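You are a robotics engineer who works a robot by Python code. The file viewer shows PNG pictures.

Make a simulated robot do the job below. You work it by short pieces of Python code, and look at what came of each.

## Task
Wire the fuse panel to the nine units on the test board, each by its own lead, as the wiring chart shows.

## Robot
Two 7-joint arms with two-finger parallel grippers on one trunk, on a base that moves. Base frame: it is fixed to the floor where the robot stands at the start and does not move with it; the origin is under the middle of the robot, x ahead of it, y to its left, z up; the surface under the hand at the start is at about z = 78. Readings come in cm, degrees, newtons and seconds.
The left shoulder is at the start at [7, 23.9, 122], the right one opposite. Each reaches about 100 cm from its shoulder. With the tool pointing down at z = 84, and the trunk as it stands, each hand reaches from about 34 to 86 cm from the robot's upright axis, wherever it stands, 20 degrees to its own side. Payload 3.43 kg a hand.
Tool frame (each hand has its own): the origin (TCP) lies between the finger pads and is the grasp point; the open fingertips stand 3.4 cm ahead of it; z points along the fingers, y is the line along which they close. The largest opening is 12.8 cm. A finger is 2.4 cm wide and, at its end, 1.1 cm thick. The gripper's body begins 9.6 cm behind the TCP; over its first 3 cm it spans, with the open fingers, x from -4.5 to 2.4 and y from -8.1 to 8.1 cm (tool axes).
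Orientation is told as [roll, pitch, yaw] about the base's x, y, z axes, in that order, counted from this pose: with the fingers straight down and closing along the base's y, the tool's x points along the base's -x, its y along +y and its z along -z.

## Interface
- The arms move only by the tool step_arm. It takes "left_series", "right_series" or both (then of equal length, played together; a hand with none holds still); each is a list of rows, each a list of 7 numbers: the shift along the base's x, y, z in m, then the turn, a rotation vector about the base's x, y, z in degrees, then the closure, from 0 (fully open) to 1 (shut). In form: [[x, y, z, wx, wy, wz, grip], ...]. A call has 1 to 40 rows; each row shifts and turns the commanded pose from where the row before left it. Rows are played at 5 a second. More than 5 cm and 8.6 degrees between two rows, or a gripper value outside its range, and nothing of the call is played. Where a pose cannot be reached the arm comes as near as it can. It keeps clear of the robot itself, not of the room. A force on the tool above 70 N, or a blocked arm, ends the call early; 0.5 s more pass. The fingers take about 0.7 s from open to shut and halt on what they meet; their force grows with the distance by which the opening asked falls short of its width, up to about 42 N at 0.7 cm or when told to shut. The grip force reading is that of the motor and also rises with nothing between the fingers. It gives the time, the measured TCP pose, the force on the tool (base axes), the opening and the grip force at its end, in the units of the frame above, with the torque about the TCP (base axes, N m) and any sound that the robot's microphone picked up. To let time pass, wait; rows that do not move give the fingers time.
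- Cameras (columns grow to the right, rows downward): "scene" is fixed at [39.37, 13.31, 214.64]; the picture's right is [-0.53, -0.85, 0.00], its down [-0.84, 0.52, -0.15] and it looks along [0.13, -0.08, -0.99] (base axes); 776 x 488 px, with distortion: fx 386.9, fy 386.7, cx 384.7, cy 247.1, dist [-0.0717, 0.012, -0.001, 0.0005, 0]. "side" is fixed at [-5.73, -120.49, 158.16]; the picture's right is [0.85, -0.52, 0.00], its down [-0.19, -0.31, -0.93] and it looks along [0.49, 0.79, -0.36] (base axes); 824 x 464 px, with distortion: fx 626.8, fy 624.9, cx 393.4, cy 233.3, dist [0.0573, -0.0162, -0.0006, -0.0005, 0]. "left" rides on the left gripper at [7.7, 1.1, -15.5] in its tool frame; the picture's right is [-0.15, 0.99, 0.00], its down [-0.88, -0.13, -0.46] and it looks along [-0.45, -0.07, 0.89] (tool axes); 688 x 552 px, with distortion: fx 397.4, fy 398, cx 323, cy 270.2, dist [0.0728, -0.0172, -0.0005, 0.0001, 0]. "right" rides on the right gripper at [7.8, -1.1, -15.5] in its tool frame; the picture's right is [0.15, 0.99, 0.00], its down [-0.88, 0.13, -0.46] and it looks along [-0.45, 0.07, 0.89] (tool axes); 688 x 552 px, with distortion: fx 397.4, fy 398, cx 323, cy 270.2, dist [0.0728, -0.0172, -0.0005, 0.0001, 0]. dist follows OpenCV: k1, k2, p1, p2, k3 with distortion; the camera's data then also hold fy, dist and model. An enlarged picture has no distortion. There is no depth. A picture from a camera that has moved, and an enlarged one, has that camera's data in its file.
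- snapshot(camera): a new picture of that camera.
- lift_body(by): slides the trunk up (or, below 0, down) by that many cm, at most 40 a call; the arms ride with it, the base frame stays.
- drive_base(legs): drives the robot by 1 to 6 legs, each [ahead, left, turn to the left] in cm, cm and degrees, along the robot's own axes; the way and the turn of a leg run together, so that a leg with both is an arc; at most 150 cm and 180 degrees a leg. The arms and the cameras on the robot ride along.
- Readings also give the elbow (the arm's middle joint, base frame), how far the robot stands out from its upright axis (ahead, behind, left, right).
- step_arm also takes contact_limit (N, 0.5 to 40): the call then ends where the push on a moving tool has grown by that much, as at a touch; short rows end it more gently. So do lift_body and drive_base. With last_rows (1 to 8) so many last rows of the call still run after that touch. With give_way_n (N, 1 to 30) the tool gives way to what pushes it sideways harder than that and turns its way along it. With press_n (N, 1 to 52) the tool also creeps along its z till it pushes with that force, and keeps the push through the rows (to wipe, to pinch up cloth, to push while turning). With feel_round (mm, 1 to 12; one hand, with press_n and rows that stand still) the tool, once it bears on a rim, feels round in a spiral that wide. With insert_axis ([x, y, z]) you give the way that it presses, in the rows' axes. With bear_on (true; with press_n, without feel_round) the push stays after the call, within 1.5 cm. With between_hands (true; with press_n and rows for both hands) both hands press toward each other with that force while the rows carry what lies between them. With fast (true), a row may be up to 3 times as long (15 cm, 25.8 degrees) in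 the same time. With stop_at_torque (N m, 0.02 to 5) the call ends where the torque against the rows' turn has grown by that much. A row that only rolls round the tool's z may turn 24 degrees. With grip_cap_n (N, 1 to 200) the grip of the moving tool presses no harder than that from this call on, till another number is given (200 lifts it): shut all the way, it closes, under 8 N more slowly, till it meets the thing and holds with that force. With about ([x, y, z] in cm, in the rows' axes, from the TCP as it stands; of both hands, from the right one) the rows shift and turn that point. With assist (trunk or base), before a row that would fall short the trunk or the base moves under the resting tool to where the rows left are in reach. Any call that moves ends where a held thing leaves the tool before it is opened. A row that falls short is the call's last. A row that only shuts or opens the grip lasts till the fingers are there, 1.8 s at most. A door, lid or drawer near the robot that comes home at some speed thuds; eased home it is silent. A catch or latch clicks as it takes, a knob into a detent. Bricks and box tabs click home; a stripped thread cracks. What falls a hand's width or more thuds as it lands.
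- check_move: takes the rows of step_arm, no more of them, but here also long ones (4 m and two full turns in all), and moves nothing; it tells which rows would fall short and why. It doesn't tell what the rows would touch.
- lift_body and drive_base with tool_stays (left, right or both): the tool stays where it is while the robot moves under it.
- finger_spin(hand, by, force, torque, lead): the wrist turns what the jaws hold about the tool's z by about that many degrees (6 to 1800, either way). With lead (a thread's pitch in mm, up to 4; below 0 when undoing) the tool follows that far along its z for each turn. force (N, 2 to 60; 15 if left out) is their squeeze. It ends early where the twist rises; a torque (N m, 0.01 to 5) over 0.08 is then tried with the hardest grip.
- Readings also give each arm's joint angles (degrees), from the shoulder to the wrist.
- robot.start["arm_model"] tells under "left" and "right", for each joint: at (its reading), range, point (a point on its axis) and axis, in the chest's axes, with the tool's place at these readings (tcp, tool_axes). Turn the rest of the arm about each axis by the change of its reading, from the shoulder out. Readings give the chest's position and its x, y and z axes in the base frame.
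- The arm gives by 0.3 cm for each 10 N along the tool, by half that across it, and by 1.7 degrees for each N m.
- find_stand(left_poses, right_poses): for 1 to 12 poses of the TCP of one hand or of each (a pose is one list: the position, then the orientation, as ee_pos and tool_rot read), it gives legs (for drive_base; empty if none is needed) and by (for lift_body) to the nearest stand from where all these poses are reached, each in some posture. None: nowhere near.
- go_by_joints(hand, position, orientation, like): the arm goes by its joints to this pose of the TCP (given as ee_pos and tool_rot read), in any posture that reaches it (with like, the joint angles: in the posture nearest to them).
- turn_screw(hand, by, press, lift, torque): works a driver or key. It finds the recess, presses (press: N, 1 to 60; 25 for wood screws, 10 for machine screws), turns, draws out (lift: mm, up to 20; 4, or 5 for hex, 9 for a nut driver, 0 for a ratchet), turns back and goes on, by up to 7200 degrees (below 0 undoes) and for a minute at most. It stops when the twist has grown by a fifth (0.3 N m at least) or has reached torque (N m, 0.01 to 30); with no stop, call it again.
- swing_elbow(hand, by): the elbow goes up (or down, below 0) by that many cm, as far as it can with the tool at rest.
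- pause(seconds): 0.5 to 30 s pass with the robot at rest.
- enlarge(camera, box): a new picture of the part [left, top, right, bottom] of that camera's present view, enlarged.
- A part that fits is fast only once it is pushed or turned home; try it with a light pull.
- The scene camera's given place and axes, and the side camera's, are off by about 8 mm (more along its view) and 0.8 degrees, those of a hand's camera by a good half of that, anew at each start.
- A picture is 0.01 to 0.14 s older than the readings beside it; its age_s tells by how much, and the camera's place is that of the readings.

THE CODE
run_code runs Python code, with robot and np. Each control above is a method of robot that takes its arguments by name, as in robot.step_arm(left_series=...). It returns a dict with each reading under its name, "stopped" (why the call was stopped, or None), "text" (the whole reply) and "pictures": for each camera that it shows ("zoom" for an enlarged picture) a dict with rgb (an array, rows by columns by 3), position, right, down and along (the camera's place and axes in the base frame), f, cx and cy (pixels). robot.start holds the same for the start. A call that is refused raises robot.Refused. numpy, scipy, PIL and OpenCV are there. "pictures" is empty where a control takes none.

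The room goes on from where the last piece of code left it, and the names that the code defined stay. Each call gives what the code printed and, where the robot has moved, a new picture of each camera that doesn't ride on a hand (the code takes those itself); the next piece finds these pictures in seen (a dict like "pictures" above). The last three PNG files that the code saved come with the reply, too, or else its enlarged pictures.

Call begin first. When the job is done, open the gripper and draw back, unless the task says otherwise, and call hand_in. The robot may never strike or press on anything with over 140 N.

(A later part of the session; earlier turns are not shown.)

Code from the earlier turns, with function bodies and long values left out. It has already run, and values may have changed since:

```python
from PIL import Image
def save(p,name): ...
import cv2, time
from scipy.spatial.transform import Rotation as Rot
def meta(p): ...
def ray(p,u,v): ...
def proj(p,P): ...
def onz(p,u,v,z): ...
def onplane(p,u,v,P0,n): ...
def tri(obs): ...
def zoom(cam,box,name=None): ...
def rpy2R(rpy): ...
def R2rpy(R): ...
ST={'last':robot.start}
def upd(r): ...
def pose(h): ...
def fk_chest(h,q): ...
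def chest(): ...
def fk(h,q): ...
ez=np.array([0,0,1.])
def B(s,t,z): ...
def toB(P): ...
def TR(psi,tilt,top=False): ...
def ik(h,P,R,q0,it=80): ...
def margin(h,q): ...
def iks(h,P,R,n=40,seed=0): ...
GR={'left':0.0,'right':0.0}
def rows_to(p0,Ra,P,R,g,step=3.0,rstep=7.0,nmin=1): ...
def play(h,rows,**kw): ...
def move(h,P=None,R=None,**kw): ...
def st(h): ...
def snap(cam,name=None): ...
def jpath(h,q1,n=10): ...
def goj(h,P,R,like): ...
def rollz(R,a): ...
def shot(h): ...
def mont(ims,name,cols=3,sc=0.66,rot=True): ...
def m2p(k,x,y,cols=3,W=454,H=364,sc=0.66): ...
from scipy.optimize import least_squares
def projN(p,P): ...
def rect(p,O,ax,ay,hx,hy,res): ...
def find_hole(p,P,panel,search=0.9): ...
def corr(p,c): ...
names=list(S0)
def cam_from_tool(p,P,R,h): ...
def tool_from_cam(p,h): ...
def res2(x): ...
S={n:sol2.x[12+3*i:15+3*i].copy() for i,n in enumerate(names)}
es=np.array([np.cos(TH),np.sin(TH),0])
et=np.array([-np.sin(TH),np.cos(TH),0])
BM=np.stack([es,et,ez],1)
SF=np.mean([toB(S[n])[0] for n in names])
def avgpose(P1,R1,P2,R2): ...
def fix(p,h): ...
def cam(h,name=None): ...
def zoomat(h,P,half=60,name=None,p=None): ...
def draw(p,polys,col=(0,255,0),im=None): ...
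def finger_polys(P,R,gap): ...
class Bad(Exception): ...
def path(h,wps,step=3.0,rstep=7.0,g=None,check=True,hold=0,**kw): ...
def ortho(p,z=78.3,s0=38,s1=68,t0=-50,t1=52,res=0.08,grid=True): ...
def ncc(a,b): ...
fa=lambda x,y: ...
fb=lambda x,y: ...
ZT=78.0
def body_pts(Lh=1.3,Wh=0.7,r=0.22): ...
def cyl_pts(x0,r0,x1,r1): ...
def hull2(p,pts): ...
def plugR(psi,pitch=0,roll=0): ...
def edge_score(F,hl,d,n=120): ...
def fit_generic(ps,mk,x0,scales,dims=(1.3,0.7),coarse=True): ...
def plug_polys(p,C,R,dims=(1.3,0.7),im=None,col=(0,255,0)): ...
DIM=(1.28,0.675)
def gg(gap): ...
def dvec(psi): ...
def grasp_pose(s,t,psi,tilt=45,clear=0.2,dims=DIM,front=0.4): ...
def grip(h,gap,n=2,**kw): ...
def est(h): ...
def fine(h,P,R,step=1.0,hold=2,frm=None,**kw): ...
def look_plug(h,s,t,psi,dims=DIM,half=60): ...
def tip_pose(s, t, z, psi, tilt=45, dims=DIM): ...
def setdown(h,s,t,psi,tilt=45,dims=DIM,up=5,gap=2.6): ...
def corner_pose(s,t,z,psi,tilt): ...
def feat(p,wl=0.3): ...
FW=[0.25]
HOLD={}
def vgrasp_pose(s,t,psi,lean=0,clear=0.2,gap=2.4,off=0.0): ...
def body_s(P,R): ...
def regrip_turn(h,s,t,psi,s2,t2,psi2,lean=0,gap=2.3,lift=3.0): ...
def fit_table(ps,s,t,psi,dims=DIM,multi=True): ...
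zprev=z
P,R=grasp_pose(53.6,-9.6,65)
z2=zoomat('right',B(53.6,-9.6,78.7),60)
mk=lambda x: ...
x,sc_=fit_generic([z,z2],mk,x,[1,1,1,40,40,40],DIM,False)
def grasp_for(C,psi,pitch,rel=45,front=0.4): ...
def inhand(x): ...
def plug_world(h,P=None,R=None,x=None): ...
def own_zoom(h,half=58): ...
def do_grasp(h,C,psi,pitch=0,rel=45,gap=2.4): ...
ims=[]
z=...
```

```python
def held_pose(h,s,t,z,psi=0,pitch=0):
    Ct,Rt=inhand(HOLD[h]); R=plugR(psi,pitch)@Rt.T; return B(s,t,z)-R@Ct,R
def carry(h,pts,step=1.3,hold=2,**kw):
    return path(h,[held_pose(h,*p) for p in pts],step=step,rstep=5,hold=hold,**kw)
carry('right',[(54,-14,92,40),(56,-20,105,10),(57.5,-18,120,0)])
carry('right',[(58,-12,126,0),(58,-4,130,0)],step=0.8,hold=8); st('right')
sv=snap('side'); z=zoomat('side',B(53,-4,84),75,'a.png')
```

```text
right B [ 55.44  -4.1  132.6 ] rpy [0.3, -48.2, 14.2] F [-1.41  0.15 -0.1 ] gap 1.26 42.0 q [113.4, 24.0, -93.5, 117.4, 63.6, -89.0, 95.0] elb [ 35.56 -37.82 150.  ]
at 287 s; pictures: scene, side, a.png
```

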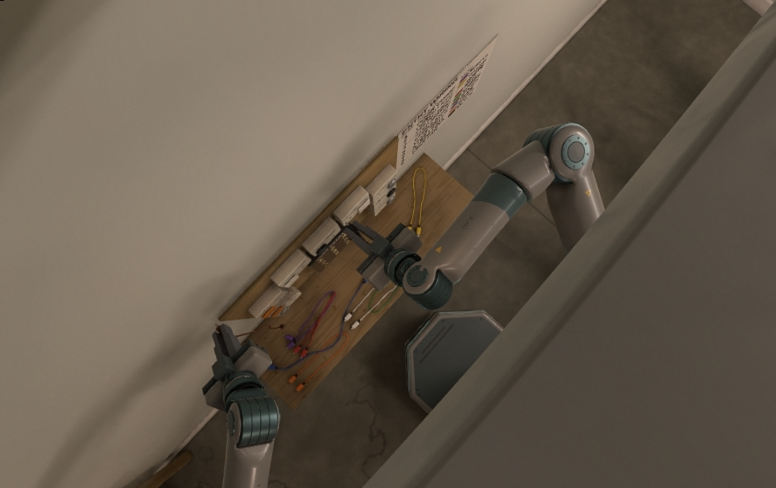

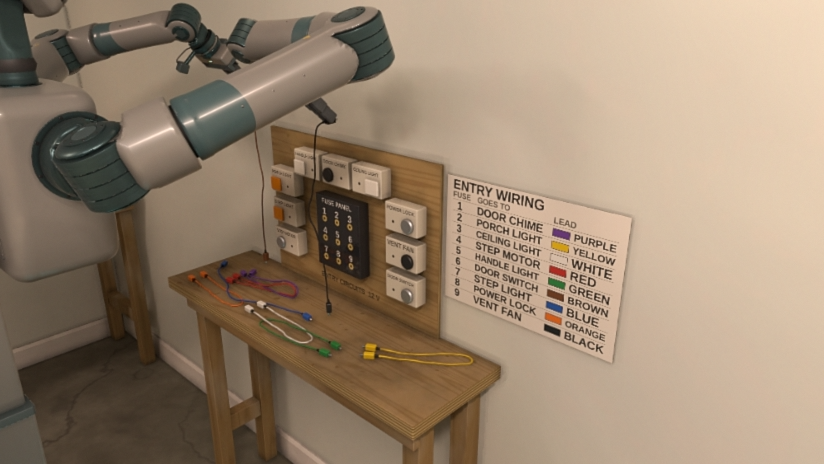

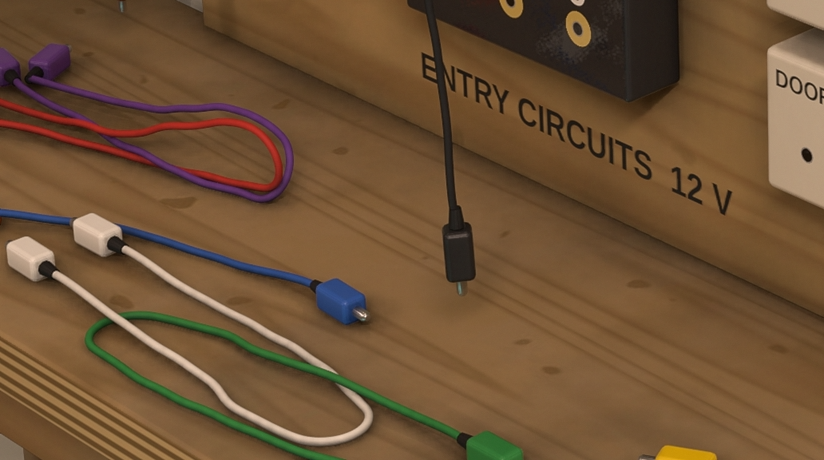

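```python
zs=[zoomat('side',B(SF,2,98),68),zoomat('side',B(SF,-18,98),68),zoomat('side',B(SF,22,98),68),zoomat('side',B(SF,2,112),68)]
c=np.zeros(6)
for rnd in range(2):
    ob=[]
    for z in zs:
        zc=corr(z,c)
        for n in names:
            f=find_hole(zc,S[n],n.isdigit(),2.4 if rnd==0 else 0.5)
            if f and f[1]>0.8: ob.append((z,n,f[0]))
    so=least_squares(lambda c:np.r_[np.concatenate([(proj(corr(z,c),S[n])-uv) for z,n,uv in ob]),c*1.0],c,loss='soft_l1',f_scale=0.5); c=so.x
    print(len(ob),c,np.abs(so.fun[:-6]).max(),np.median(np.abs(so.fun[:-6])),sorted(set(o[1] for o in ob)))
CS=c
def side_at(P,half=68):
    z=zoomat('side',P,half,p=corr(snap('side'),CS)); return corr(z,CS)
carry('right',[(58,-6,127,0),(58,-11,125,0),(58,-17,121,0),(57.5,-23,115,0),(57,-28,108,0),(57,-24,101,0),(57,-12,95,0),(57,-3.06,90.6,0)],step=1.2); st('right')
z=side_at(B(55,-10,85),110); save(z,'a.png'); p=cam('right','b.png')
```

```text
38 [ 0.48  0.56 -1.36  0.13 -0.4   0.22] 0.28661739858557667 0.0704042287018467 ['1', '2', '3', '4', '5', '6', '7', '8', '9', 'CL', 'DC', 'DS', 'PK', 'PL', 'SL', 'SM', 'VF']
38 [ 0.48  0.56 -1.37  0.13 -0.4   0.22] 0.2743927740152685 0.08862921085881226 ['1', '2', '3', '4', '5', '6', '7', '8', '9', 'CL', 'DC', 'DS', 'PK', 'PL', 'SL', 'SM', 'VF']
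right B [54.25 -2.96 93.43] rpy [0.0, -47.4, 14.3] F [ 0.22  0.87 -0.1 ] gap 1.26 41.8 q [72.4, 19.8, -109.1, 109.7, 17.5, -83.9, 107.3] elb [ 37.69 -34.74 120.77]
at 303 s; pictures: scene, side, a.png, b.png
```

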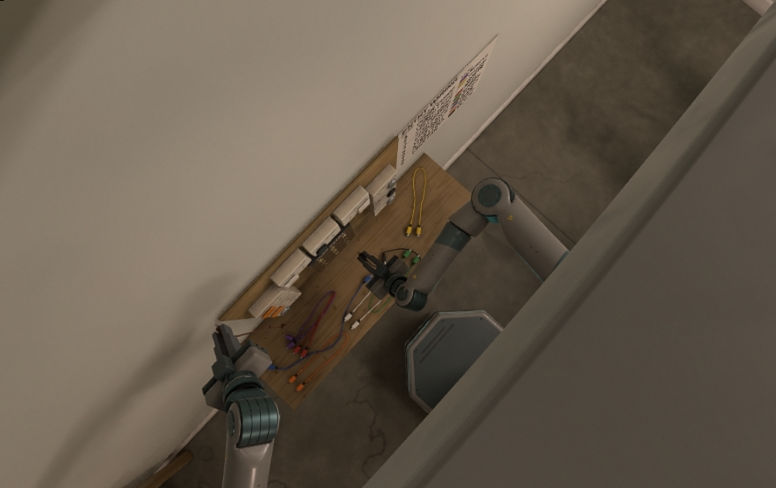

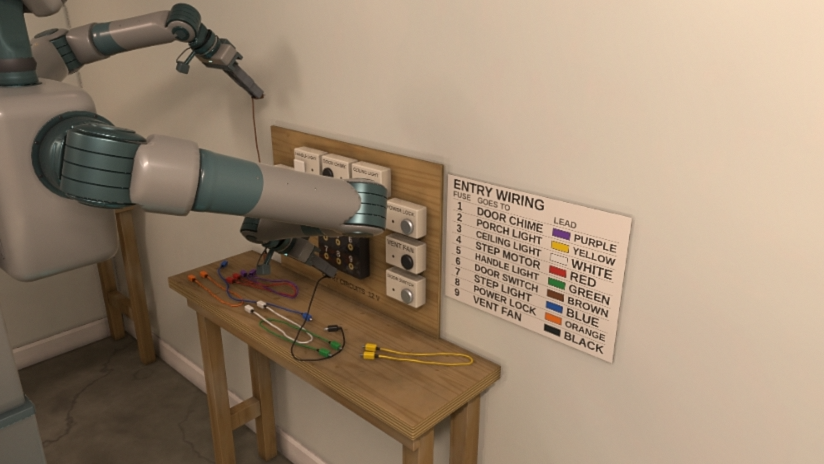

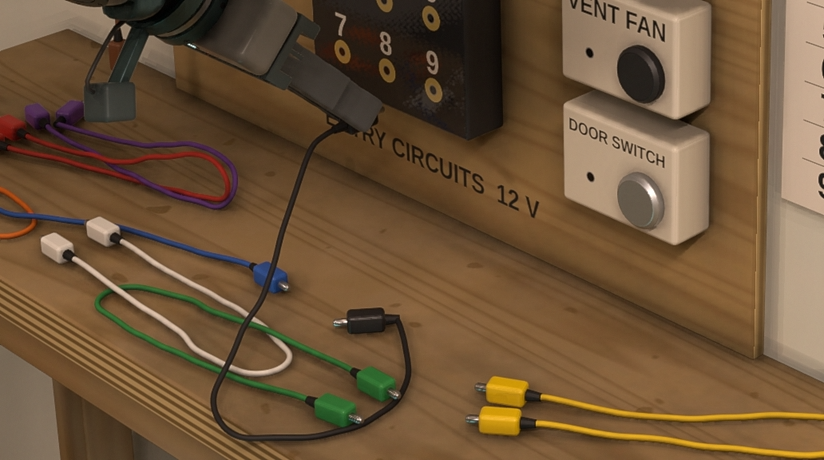

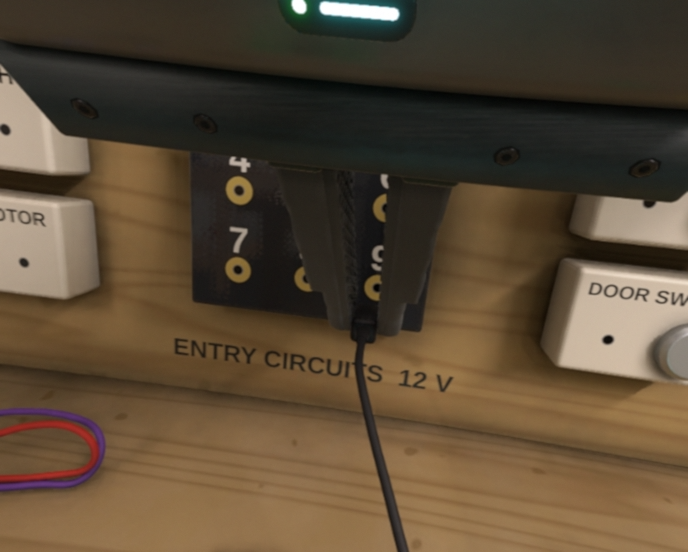

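```python
HOLD['right']=np.array([0.34,3.76,47.8])
PIN=0.95
def sock_pose(h,n,depth,dt=0,dz=0):
    # depth: how far the pin's tip is past the face
    s,t,z=toB(S[n]); return held_pose(h,SF+depth-PIN-DIM[0],t+dt,z+dz)
def tip_state(h,n,frm=None):
    C,Rp=plug_world(h,*(frm or est(h))); tip=toB(C+Rp[:,0]*(DIM[0]+PIN))-toB(S[n]); a=toB(Rp[:,0])
    return tip,np.degrees(np.arctan2(a[1],a[0])),np.degrees(np.arcsin(a[2]))
def meanF(h):
    r=ST['last']; return toB(r.get(h+'_mean force',r[h+'_contact_force']))
h='right'
move(h,*sock_pose(h,'9',-1.0),step=1.2,hold=2)
for i in range(2):
    fine(h,*sock_pose(h,'9',-0.5),hold=3); print(tip_state(h,'9'),meanF(h))
z=side_at(S['9'],68); im=plug_polys(z,*plug_world(h),DIM); z2=own_zoom(h); im2=plug_polys(z2,*plug_world(h,z2['tcp'],z2['R']),DIM); draw(z2,[[S['9']]],(255,0,0),im2)
mont([cv2.resize(im[130:330,300:520],None,fx=2.5,fy=2.5,interpolation=cv2.INTER_CUBIC),im2[::-1,::-1]],'a.png',sc=1,rot=False)
```

```text
(array([-0.59, -0.04,  0.06]), np.float64(-0.020292173512093937), np.float64(0.1351549418934114)) [-0.11 -0.19 -0.15]
(array([-0.6 , -0.07,  0.05]), np.float64(-0.0804777672982119), np.float64(-0.42738093614417066)) [-0.03 -0.18 -0.08]
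at 307 s; pictures: scene, side, a.png
```

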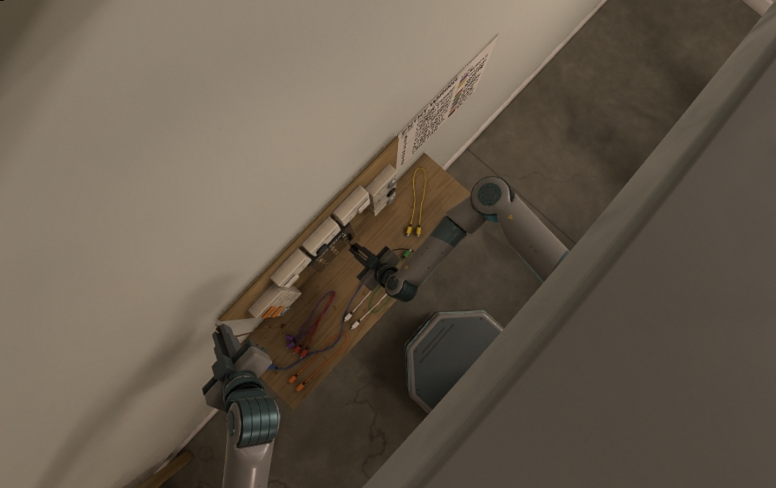

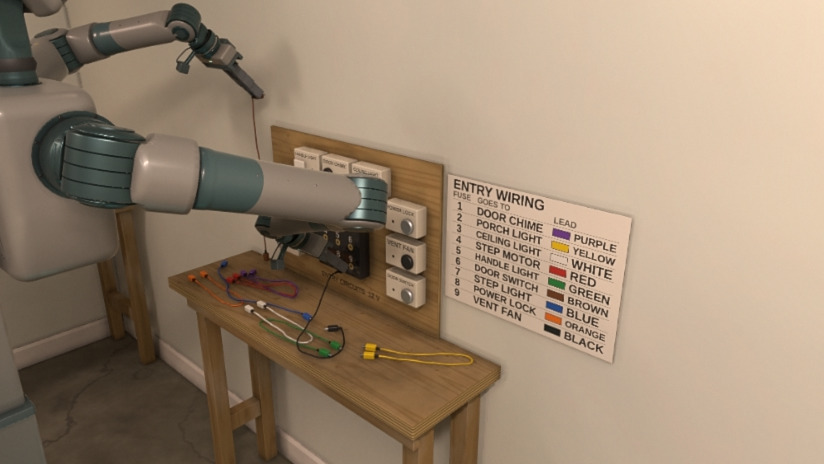

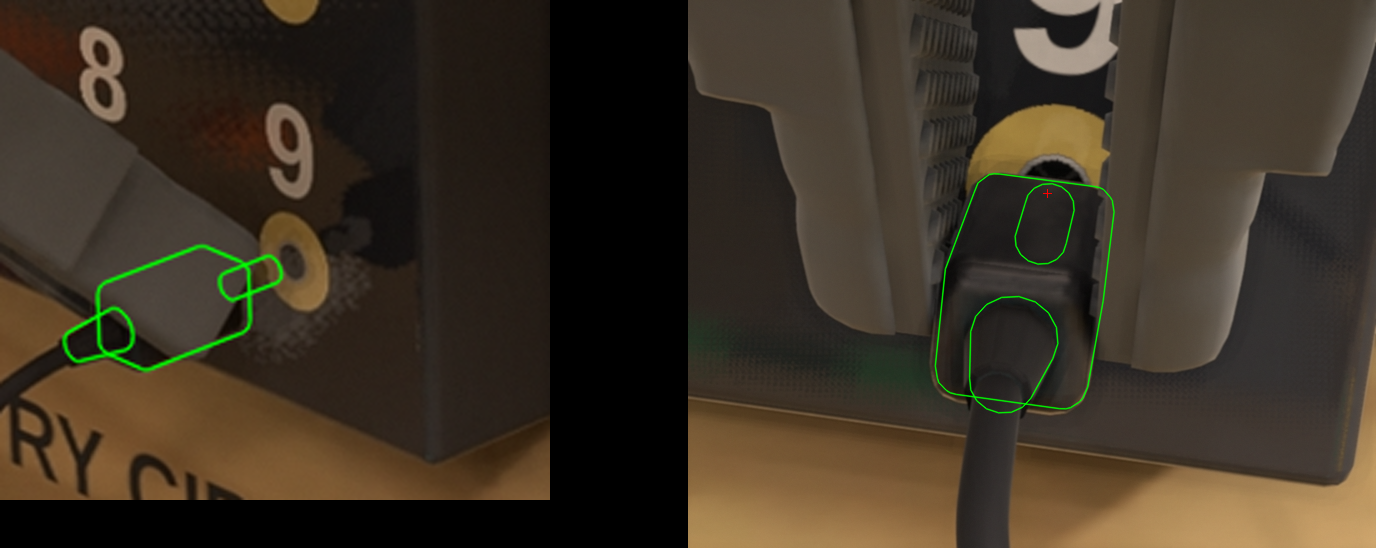

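```python
def push(h,d,n=2,lim=None,hold=3):
    kw={} if lim is None else dict(contact_limit=lim)
    return upd(robot.step_arm(**{h+'_series':[[*map(float,d/100/n),0,0,0,GR[h]]]*n+[[0,0,0,0,0,0,GR[h]]]*hold},**kw))
def extra(r): return [l for l in r['text'].split('\n') if not any(l.startswith(k) for k in ('clock','left_','right_','trunk','robot x','stands','chest','left joints','right joints'))]
for i in range(8):
    r=push(h,es*0.25-(et*0.04 if i==0 else 0)); ts=tip_state(h,'9'); F=meanF(h); print(ts[0],F,r['stopped'],extra(r))
    if F[0]<-9: break
```

```text
[-0.17 -0.12  0.01] [0.2  0.13 0.03] None []
[ 0.06 -0.07 -0.02] [-0.19 -0.16 -0.46] None []
[ 0.19 -0.   -0.08] [-1.28  1.52 -0.52] None []
[ 0.31 -0.05 -0.1 ] [-2.95  1.41  0.05] None []
[ 0.44 -0.03 -0.07] [-5.43  0.65  0.65] None []
[ 0.62  0.09 -0.09] [-7.68  1.17  1.25] None []
[ 0.72 -0.05 -0.09] [-11.37   0.44   2.11] None []
at 315 s; pictures: scene, side
```

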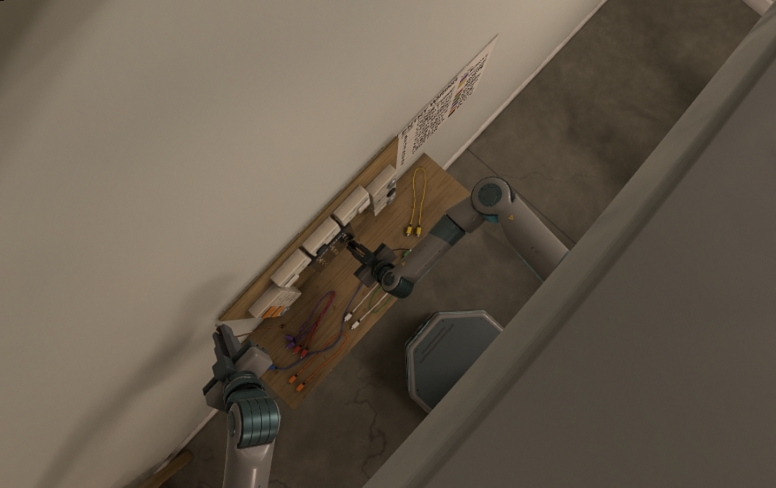

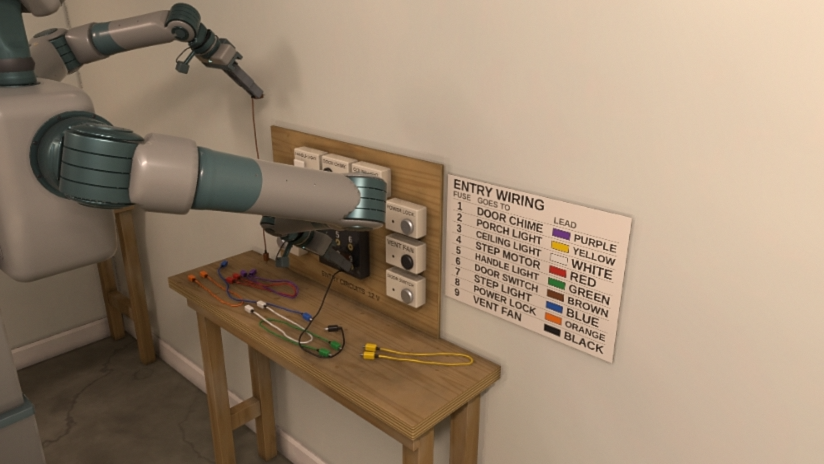

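```python
def views(h,n):
    z=side_at(S[n],68); im=plug_polys(z,*plug_world(h),DIM); u,v=proj(z,S[n]).astype(int)
    a=cv2.resize(np.asarray(z['rgb'])[v-80:v+80,u-110:u+70],None,fx=3,fy=3,interpolation=cv2.INTER_CUBIC)
    z2=own_zoom(h); im2=plug_polys(z2,*plug_world(h,z2['tcp'],z2['R']),DIM)
    return [a,im2[::-1,::-1][60:540,130:560]]
ims=views(h,'9')
for i in range(4):
    r=push(h,es*0.25); ts=tip_state(h,'9'); F=meanF(h); print(ts[0],F,r['stopped'],extra(r))
    if F[0]<-20: break
mont(ims+views(h,'9'),'a.png',cols=2,sc=0.8,rot=False)
```

```text
[ 1.02  0.01 -0.04] [-9.23  1.06  1.66] None ['heard: snap']
[ 1.17 -0.03 -0.02] [-11.88   0.74   2.16] None []
[ 1.15  0.01 -0.02] [-16.56  -0.82   2.87] None []
[ 1.14 -0.06 -0.07] [-22.1   -1.75   4.1 ] None []
at 319 s; pictures: scene, side, a.png
```

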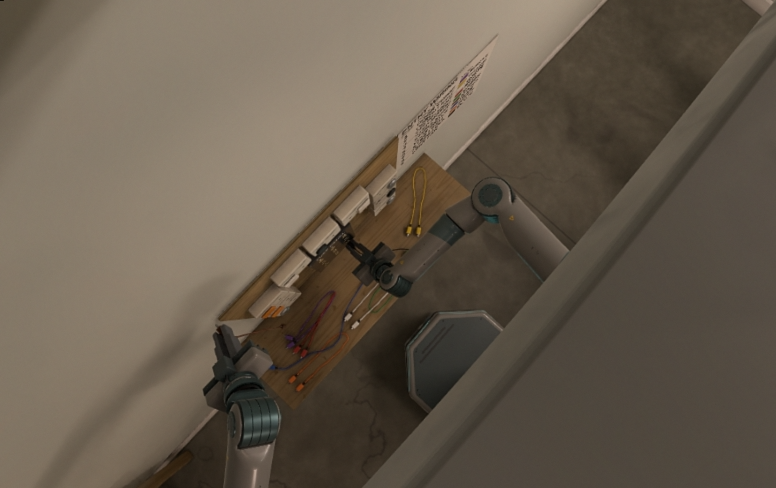

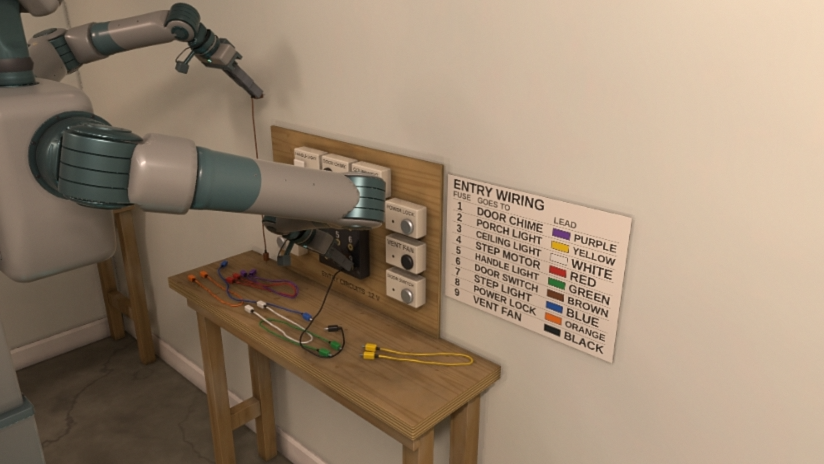

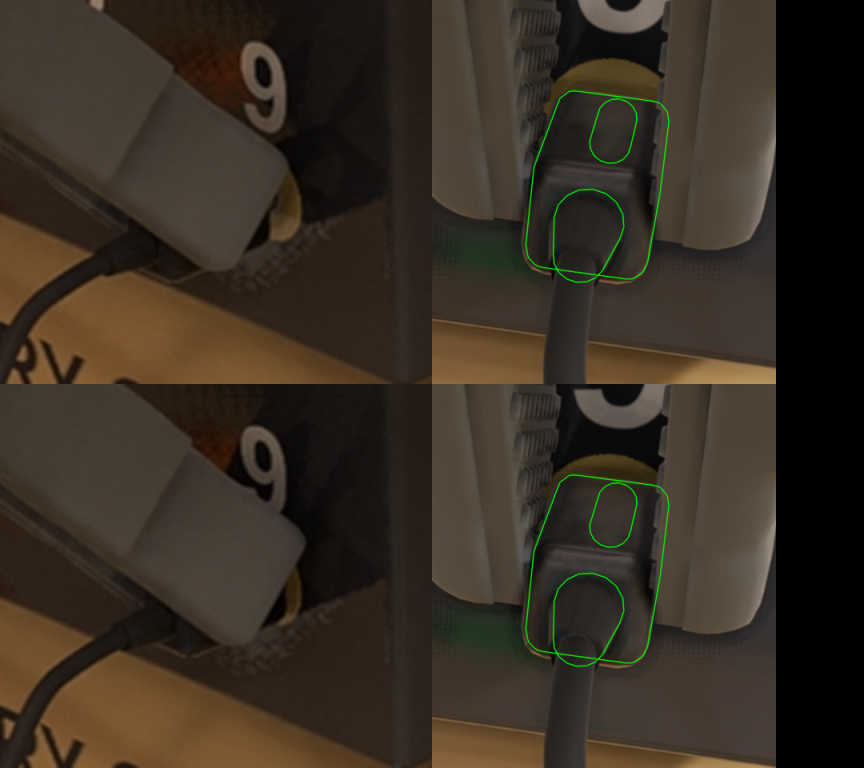

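```python
def release(h,n,test=True):
    F=meanF(h)
    for i in range(5):
        want=np.array([2.5 if test else 0,0,0]); d=(F-want)/np.array([23,40,35]); 
        if np.abs(F-want).max()<1.0: break
        r=push(h,BM@d); F=meanF(h)
        if extra(r): print(extra(r))
    print('pull test',F,'depth',tip_state(h,n)[0])
    if test: push(h,es*0.1,hold=1)
    grip(h,2.3,3)
    P,R=pose(h); move(h,P-R[:,2]*3+0.5*ez,None,step=1.0); move(h,P-R[:,2]*7+0.5*ez,None,step=1.5,hold=2)
release('right','9')
z=side_at(S['9'],68); u,v=proj(z,S['9']).astype(int)
im=plug_polys(z,S['9']-es*DIM[0],plugR(0),DIM)
z2=zoomat('right',S['9']-es,70); im2=plug_polys(z2,S['9']-es*DIM[0],plugR(0),DIM)
mont([cv2.resize(im[v-80:v+80,u-110:u+70],None,fx=3,fy=3,interpolation=cv2.INTER_CUBIC),im2[::-1,::-1]],'a.png',sc=0.9,rot=False)
```

```text
pull test [ 2.09  0.95 -0.27] depth [ 1.09 -0.01 -0.04]
at 328 s; pictures: scene, side, a.png
```

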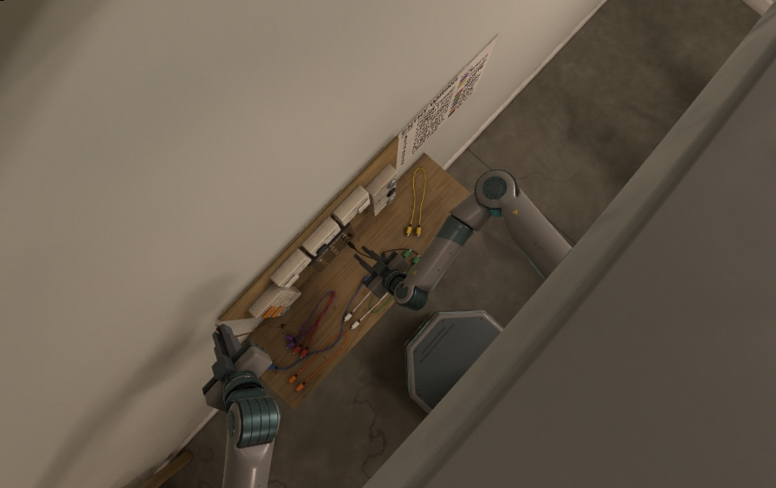

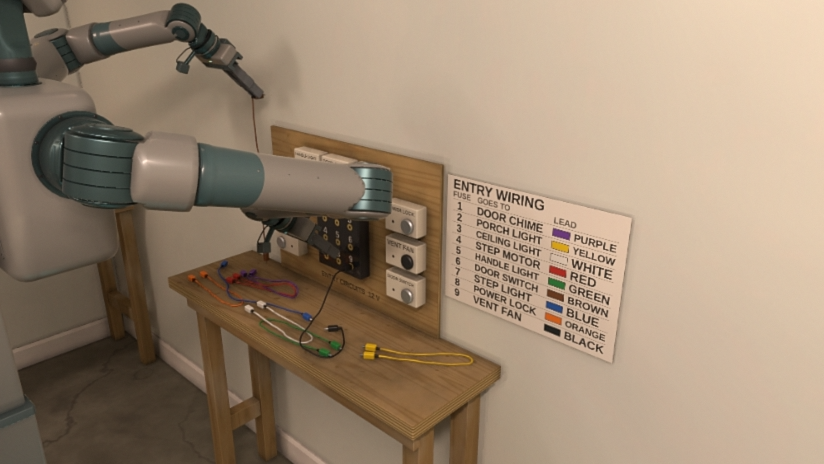

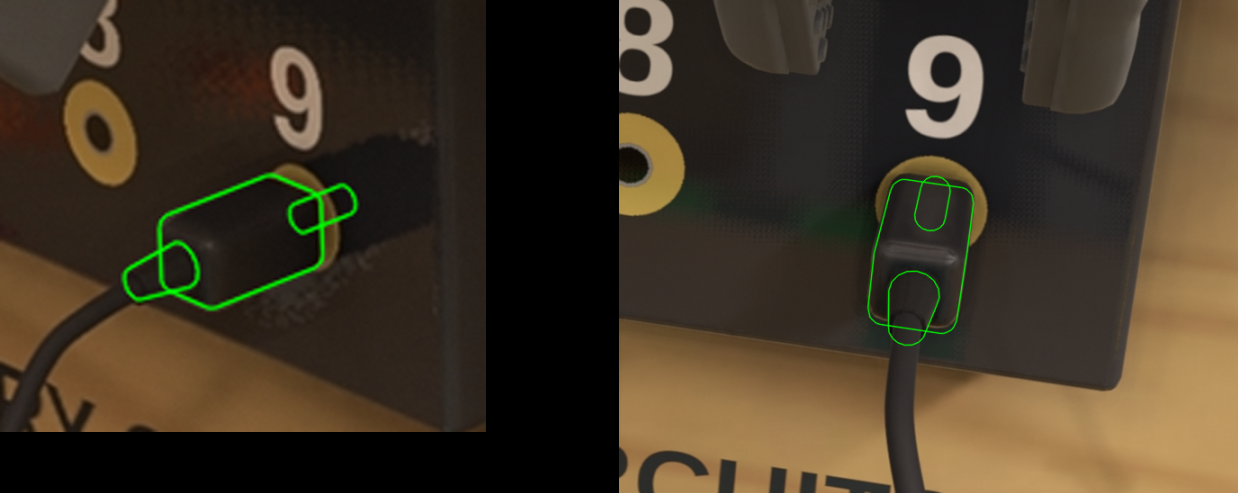

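```python
move('right',B(48,-12,98),TR(50,15),g=0,hold=2); st('right')
v=cam('right'); z=zoomat('right',B(50,-14,78),200,p=v)
Image.fromarray(ortho(z,z=78.6,t0=-36,t1=8,s0=36,s1=64,res=0.05)).save('a.png')
```

```text
right B [ 47.96 -12.04  98.06] rpy [0.4, -15.5, 64.4] F [ 0.24 -0.68  0.  ] gap 12.82 0.0 q [95.7, 35.6, -119.6, 114.4, 73.4, -51.0, 35.1] elb [ 34.83 -46.18 136.2 ]
at 331 s; pictures: scene, side, a.png
```

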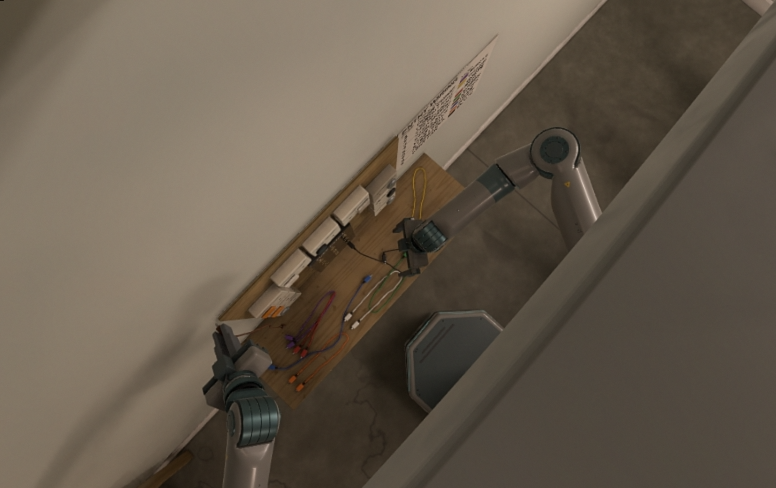

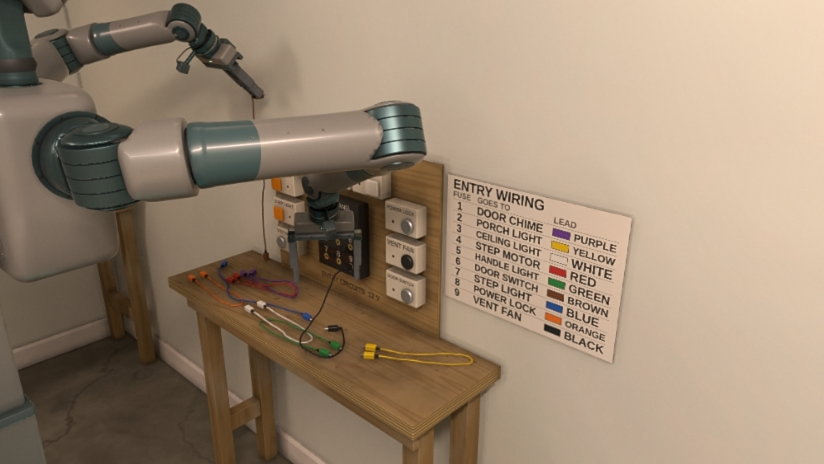

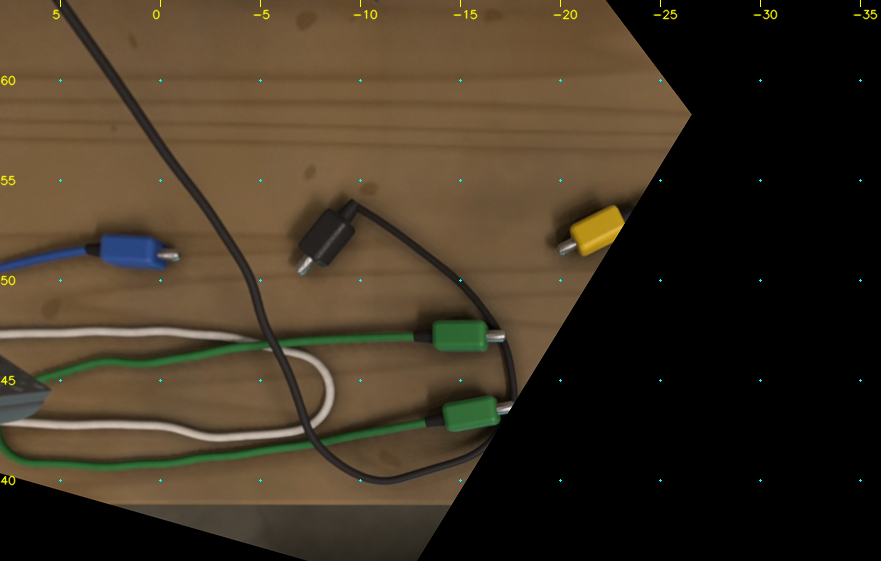

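```python
P,R=vgrasp_pose(52.1,-8.4,143); print(body_s(P,R))
path('right',[(B(50,-10,90),TR(100,0)),(P+4*ez,R)],g=gg(2.6),hold=2); st('right')
x,im,z=look_plug('right',52.1,-8.4,143,half=80); mont([im],'a.png',sc=0.6)
```

```text
(array([ 62.59, -11.92,  94.6 ]), np.float64(91.2))
right B [52.11 -8.35 85.55] rpy [0.0, 0.1, 157.6] F [-0.11  1.58  0.9 ] gap 2.56 0.1 q [85.9, 16.7, -125.0, 85.9, 87.8, -53.7, -71.1] elb [ 39.72 -33.1  129.23]
plug [ 52.1   -8.38 140.62] 0.55
at 335 s; pictures: scene, side, a.png
```

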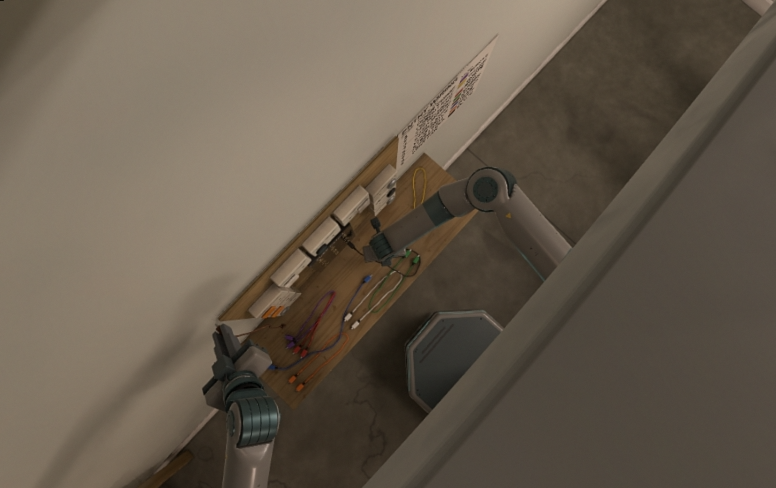

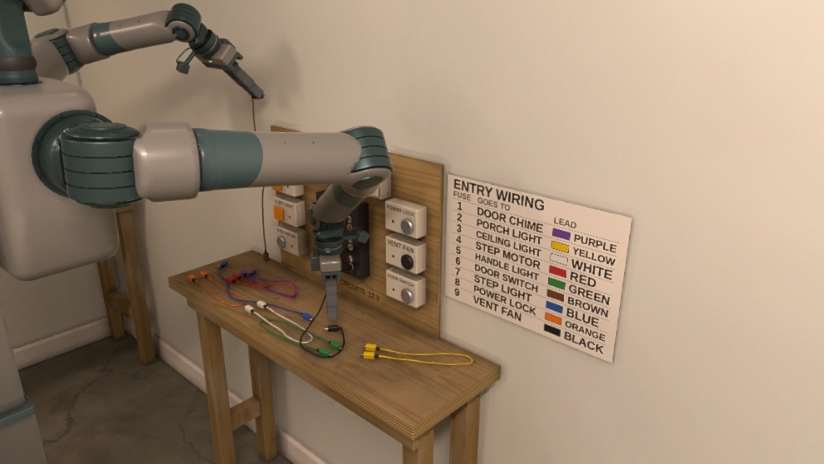

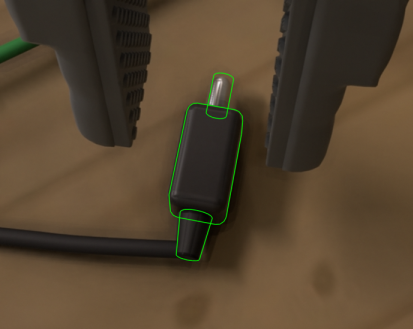

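```python
regrip_turn('right',52.1,-8.38,142,54,-13,10,gap=2.6)
move('right',B(44,-25,98),TR(60,35),g=0,hold=1); st('right')
carry('left',[(56,28,134,0),(52,8,136,0),(52,0,136,0)],step=0.9,hold=10); st('left')
p=cam('right','a.png')
```

```text
gap 1.28
max s 63.07121329542364
right B [ 44.   -25.18  97.96] rpy [0.1, -35.1, 74.7] F [ 0.24 -0.68  0.9 ] gap 12.78 0.0 q [92.4, 65.2, -122.6, 121.5, 73.2, -28.7, 0.8] elb [ 19.38 -61.48 133.27]
left B [ 49.24   0.02 138.94] rpy [0.1, -45.1, 14.7] F [ 0.31 -0.39 -0.6 ] gap 1.28 41.9 q [119.5, 17.1, -86.3, 115.3, 75.8, -95.1, 96.7] elb [ 33.93  33.74 154.76]
at 363 s; pictures: scene, side, a.png
```

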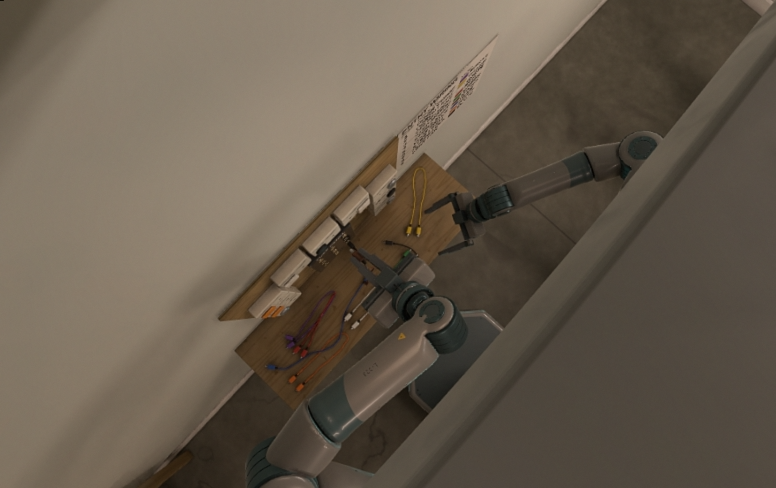

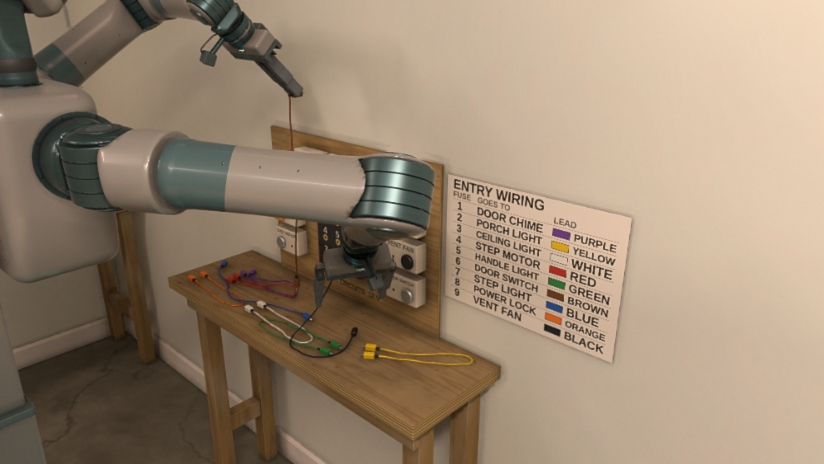

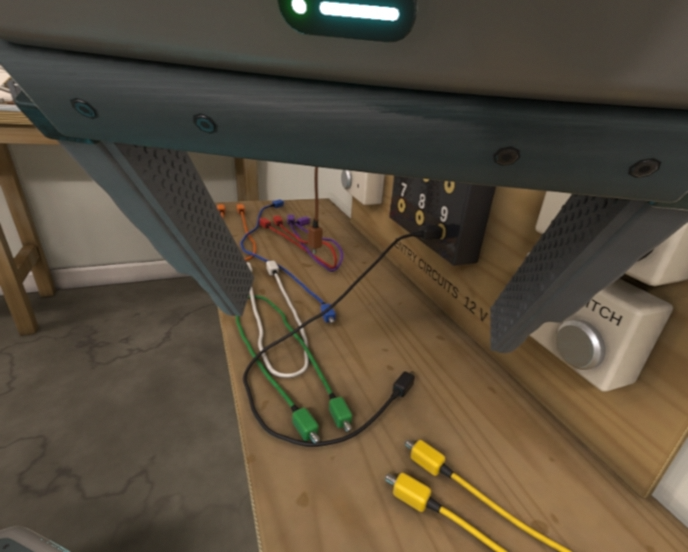

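```python
sv=corr(snap('side'),CS)
Ch,e=tri([(p,687-315,551-237),(sv,297,281)]); print(toB(Ch),e)
za=zoomat('right',Ch,57); zs=side_at(Ch)
def hangR(az,tx=0,ty=0):
    # pin down; the plug's "up" face looks back along the approach direction az
    return BM@Rot.from_euler('xy',[tx,ty],degrees=True).as_matrix()@Rot.from_euler('ZY',[az+180,90],degrees=True).as_matrix()
mkh=lambda x:(B(*x[:3]),hangR(*x[3:6]))
def fit_hang(ps,C0,azs=(0,30,60)):
    best=None
    for az in azs:
        x,sc=fit_generic(ps,mkh,[*toB(C0),az,0,0],[1,1,1,60,30,30],DIM)
        if best is None or sc>best[1]: best=(x,sc)
    x,sc=fit_generic(ps,mkh,best[0],[1,1,1,60,30,30],DIM,False)
    return x,sc,[plug_polys(p,*mkh(x),DIM) for p in ps]
FW[0]=0.25
x,sc_,ims=fit_hang([za,zs],Ch); print(x,sc_)
u,v=proj(zs,Ch).astype(int)
mont([ims[0][::-1,::-1],cv2.resize(ims[1][v-80:v+80,u-80:u+80],None,fx=3,fy=3)],'a.png',sc=0.7,rot=False)
def air_pose(x,az=None,hold=(0.3,3.7,45)):
    x=np.array(x); 
    if az is not None: x[3]=az
    C,Rp=mkh(x); Ct,Rt=inhand(hold); R=Rp@Rt.T; return C-R@Ct,R
for az in (-30,0,30,60):
    P,R=air_pose(x,az); q,ok=ik('right',P,R,[80,40,-110,115,30,-60,-100]); print(az,ok,q,toB(R[:,2]),toB(R[:,0]))
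```

```text
[50.01  2.65 88.81] [0.18869764118561463, 0.1886976411856159]
[49.74  1.5  88.7  11.38  6.29 -2.61] 0.6565721035003662
-30 True [  59.13    5.09  -97.73  101.51   19.04 -110.28  -53.27] [ 0.65 -0.27 -0.71] [ 0.58 -0.43  0.69]
0 True [  61.83   16.92 -105.23  114.61    8.18  -91.04  -69.69] [ 0.74  0.08 -0.67] [ 0.67 -0.08  0.73]
30 True [  64.94   29.68 -108.85  117.56    2.05  -60.09  -89.32] [ 0.64  0.43 -0.64] [0.58 0.27 0.77]
60 True [  72.28   35.85 -114.15  109.27   10.45  -22.95 -114.52] [ 0.38  0.69 -0.62] [0.32 0.53 0.79]
at 364 s; pictures: a.png
```

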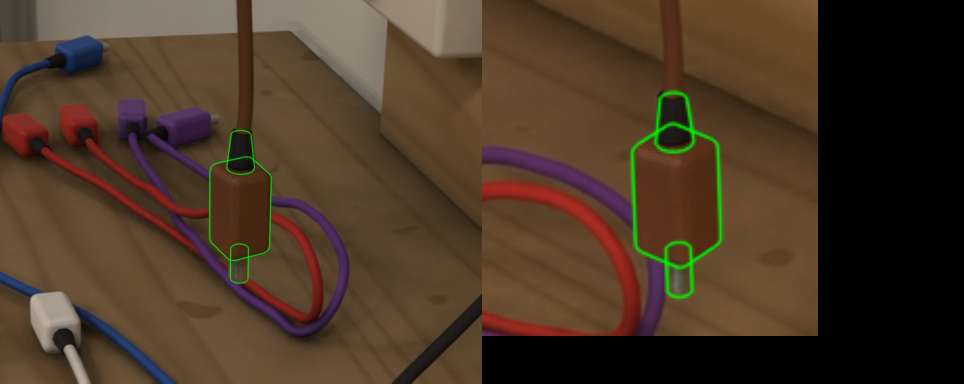

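```python
xh=x
P,R=air_pose(xh)
path('right',[(B(44,-20,98),rollz(TR(40,42),-60)),(B(44,-17,97),rollz(TR(25,45),-120)),(B(42,-12,96),R)],g=gg(4.5)); st('right')
move('right',P-6*R[:,2],R,step=2,hold=4); st('right')
za=zoomat('right',B(*xh[:3]),57); zs=side_at(B(*xh[:3]))
x,sc_,ims=fit_hang([za,zs],B(*xh[:3]),(xh[3],)); print(x,sc_)
u,v=proj(zs,B(*xh[:3])).astype(int)
mont([ims[0],cv2.resize(ims[1][v-80:v+80,u-80:u+80],None,fx=3,fy=3)],'a.png',sc=0.7,rot=False)
```

```text
right B [ 42.22 -12.01  96.15] rpy [-8.2, 48.5, -160.0] F [ 0.39 -0.51 -0.4 ] gap 4.52 0.1 q [79.4, 35.7, -127.0, 136.7, 0.9, -80.8, -63.3] elb [ 33.97 -46.32 125.68]
right B [42.43 -0.53 94.91] rpy [-8.2, 48.5, -160.1] F [ 0.43 -0.32 -0.2 ] gap 4.52 0.1 q [75.0, 18.6, -120.2, 128.3, 8.5, -88.8, -61.9] elb [ 38.42 -34.65 121.8 ]
[49.64  0.46 88.79 15.    1.01 -1.85] 0.655447244644165
at 372 s; pictures: scene, side, a.png
```

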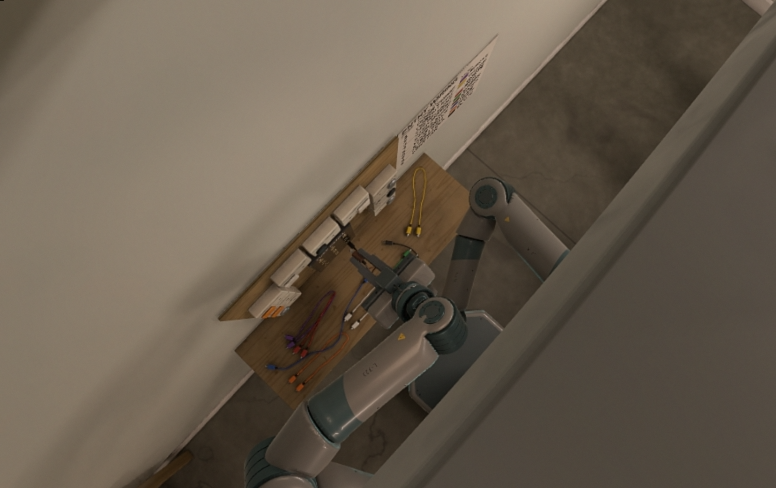

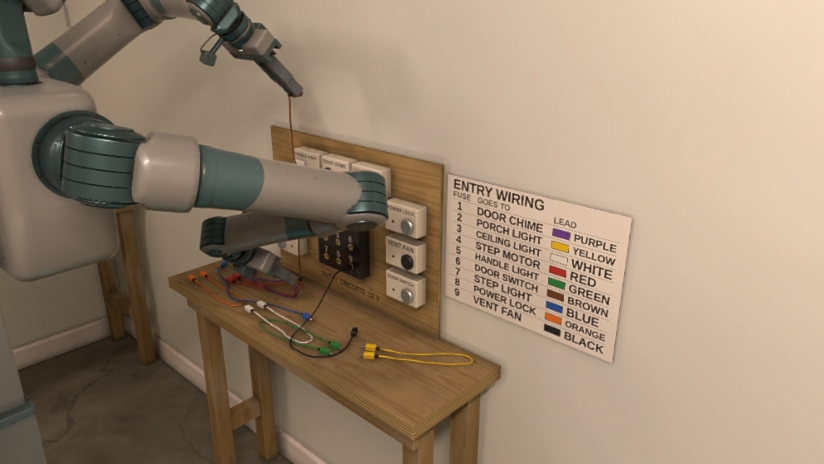

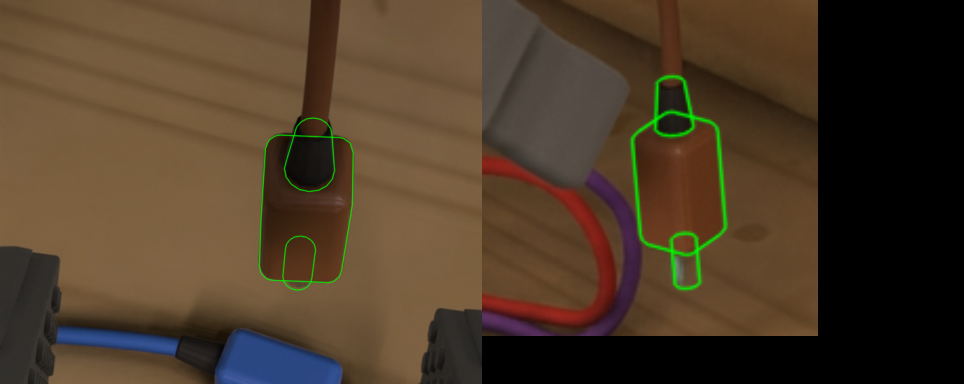

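```python
def track(h,x,n=5,dt=0.5):
    out=[]
    for i in range(n):
        upd(robot.pause(seconds=dt))
        za=zoomat(h,B(*x[:3]),57); zs=side_at(B(*x[:3]))
        xx,sc_,ims=fit_hang([za,zs],B(*x[:3]),(x[3],)); print(ST['last']['clock'],xx,round(sc_,2)); out.append(xx)
    return np.array(out)
upd(robot.pause(seconds=10))
o=track('right',x,4)
```

```text
382.1 [49.64  0.45 88.8  14.81  1.   -2.17] 0.64
382.6 [49.64  0.45 88.8  14.92  1.05 -2.25] 0.64
383.1 [49.64  0.45 88.8  14.91  1.04 -2.09] 0.63
383.6 [49.64  0.45 88.8  14.8   1.09 -2.3 ] 0.64
at 384 s; pictures: scene, side, 495_zoom.png, 498_zoom.png, 500_zoom.png
```

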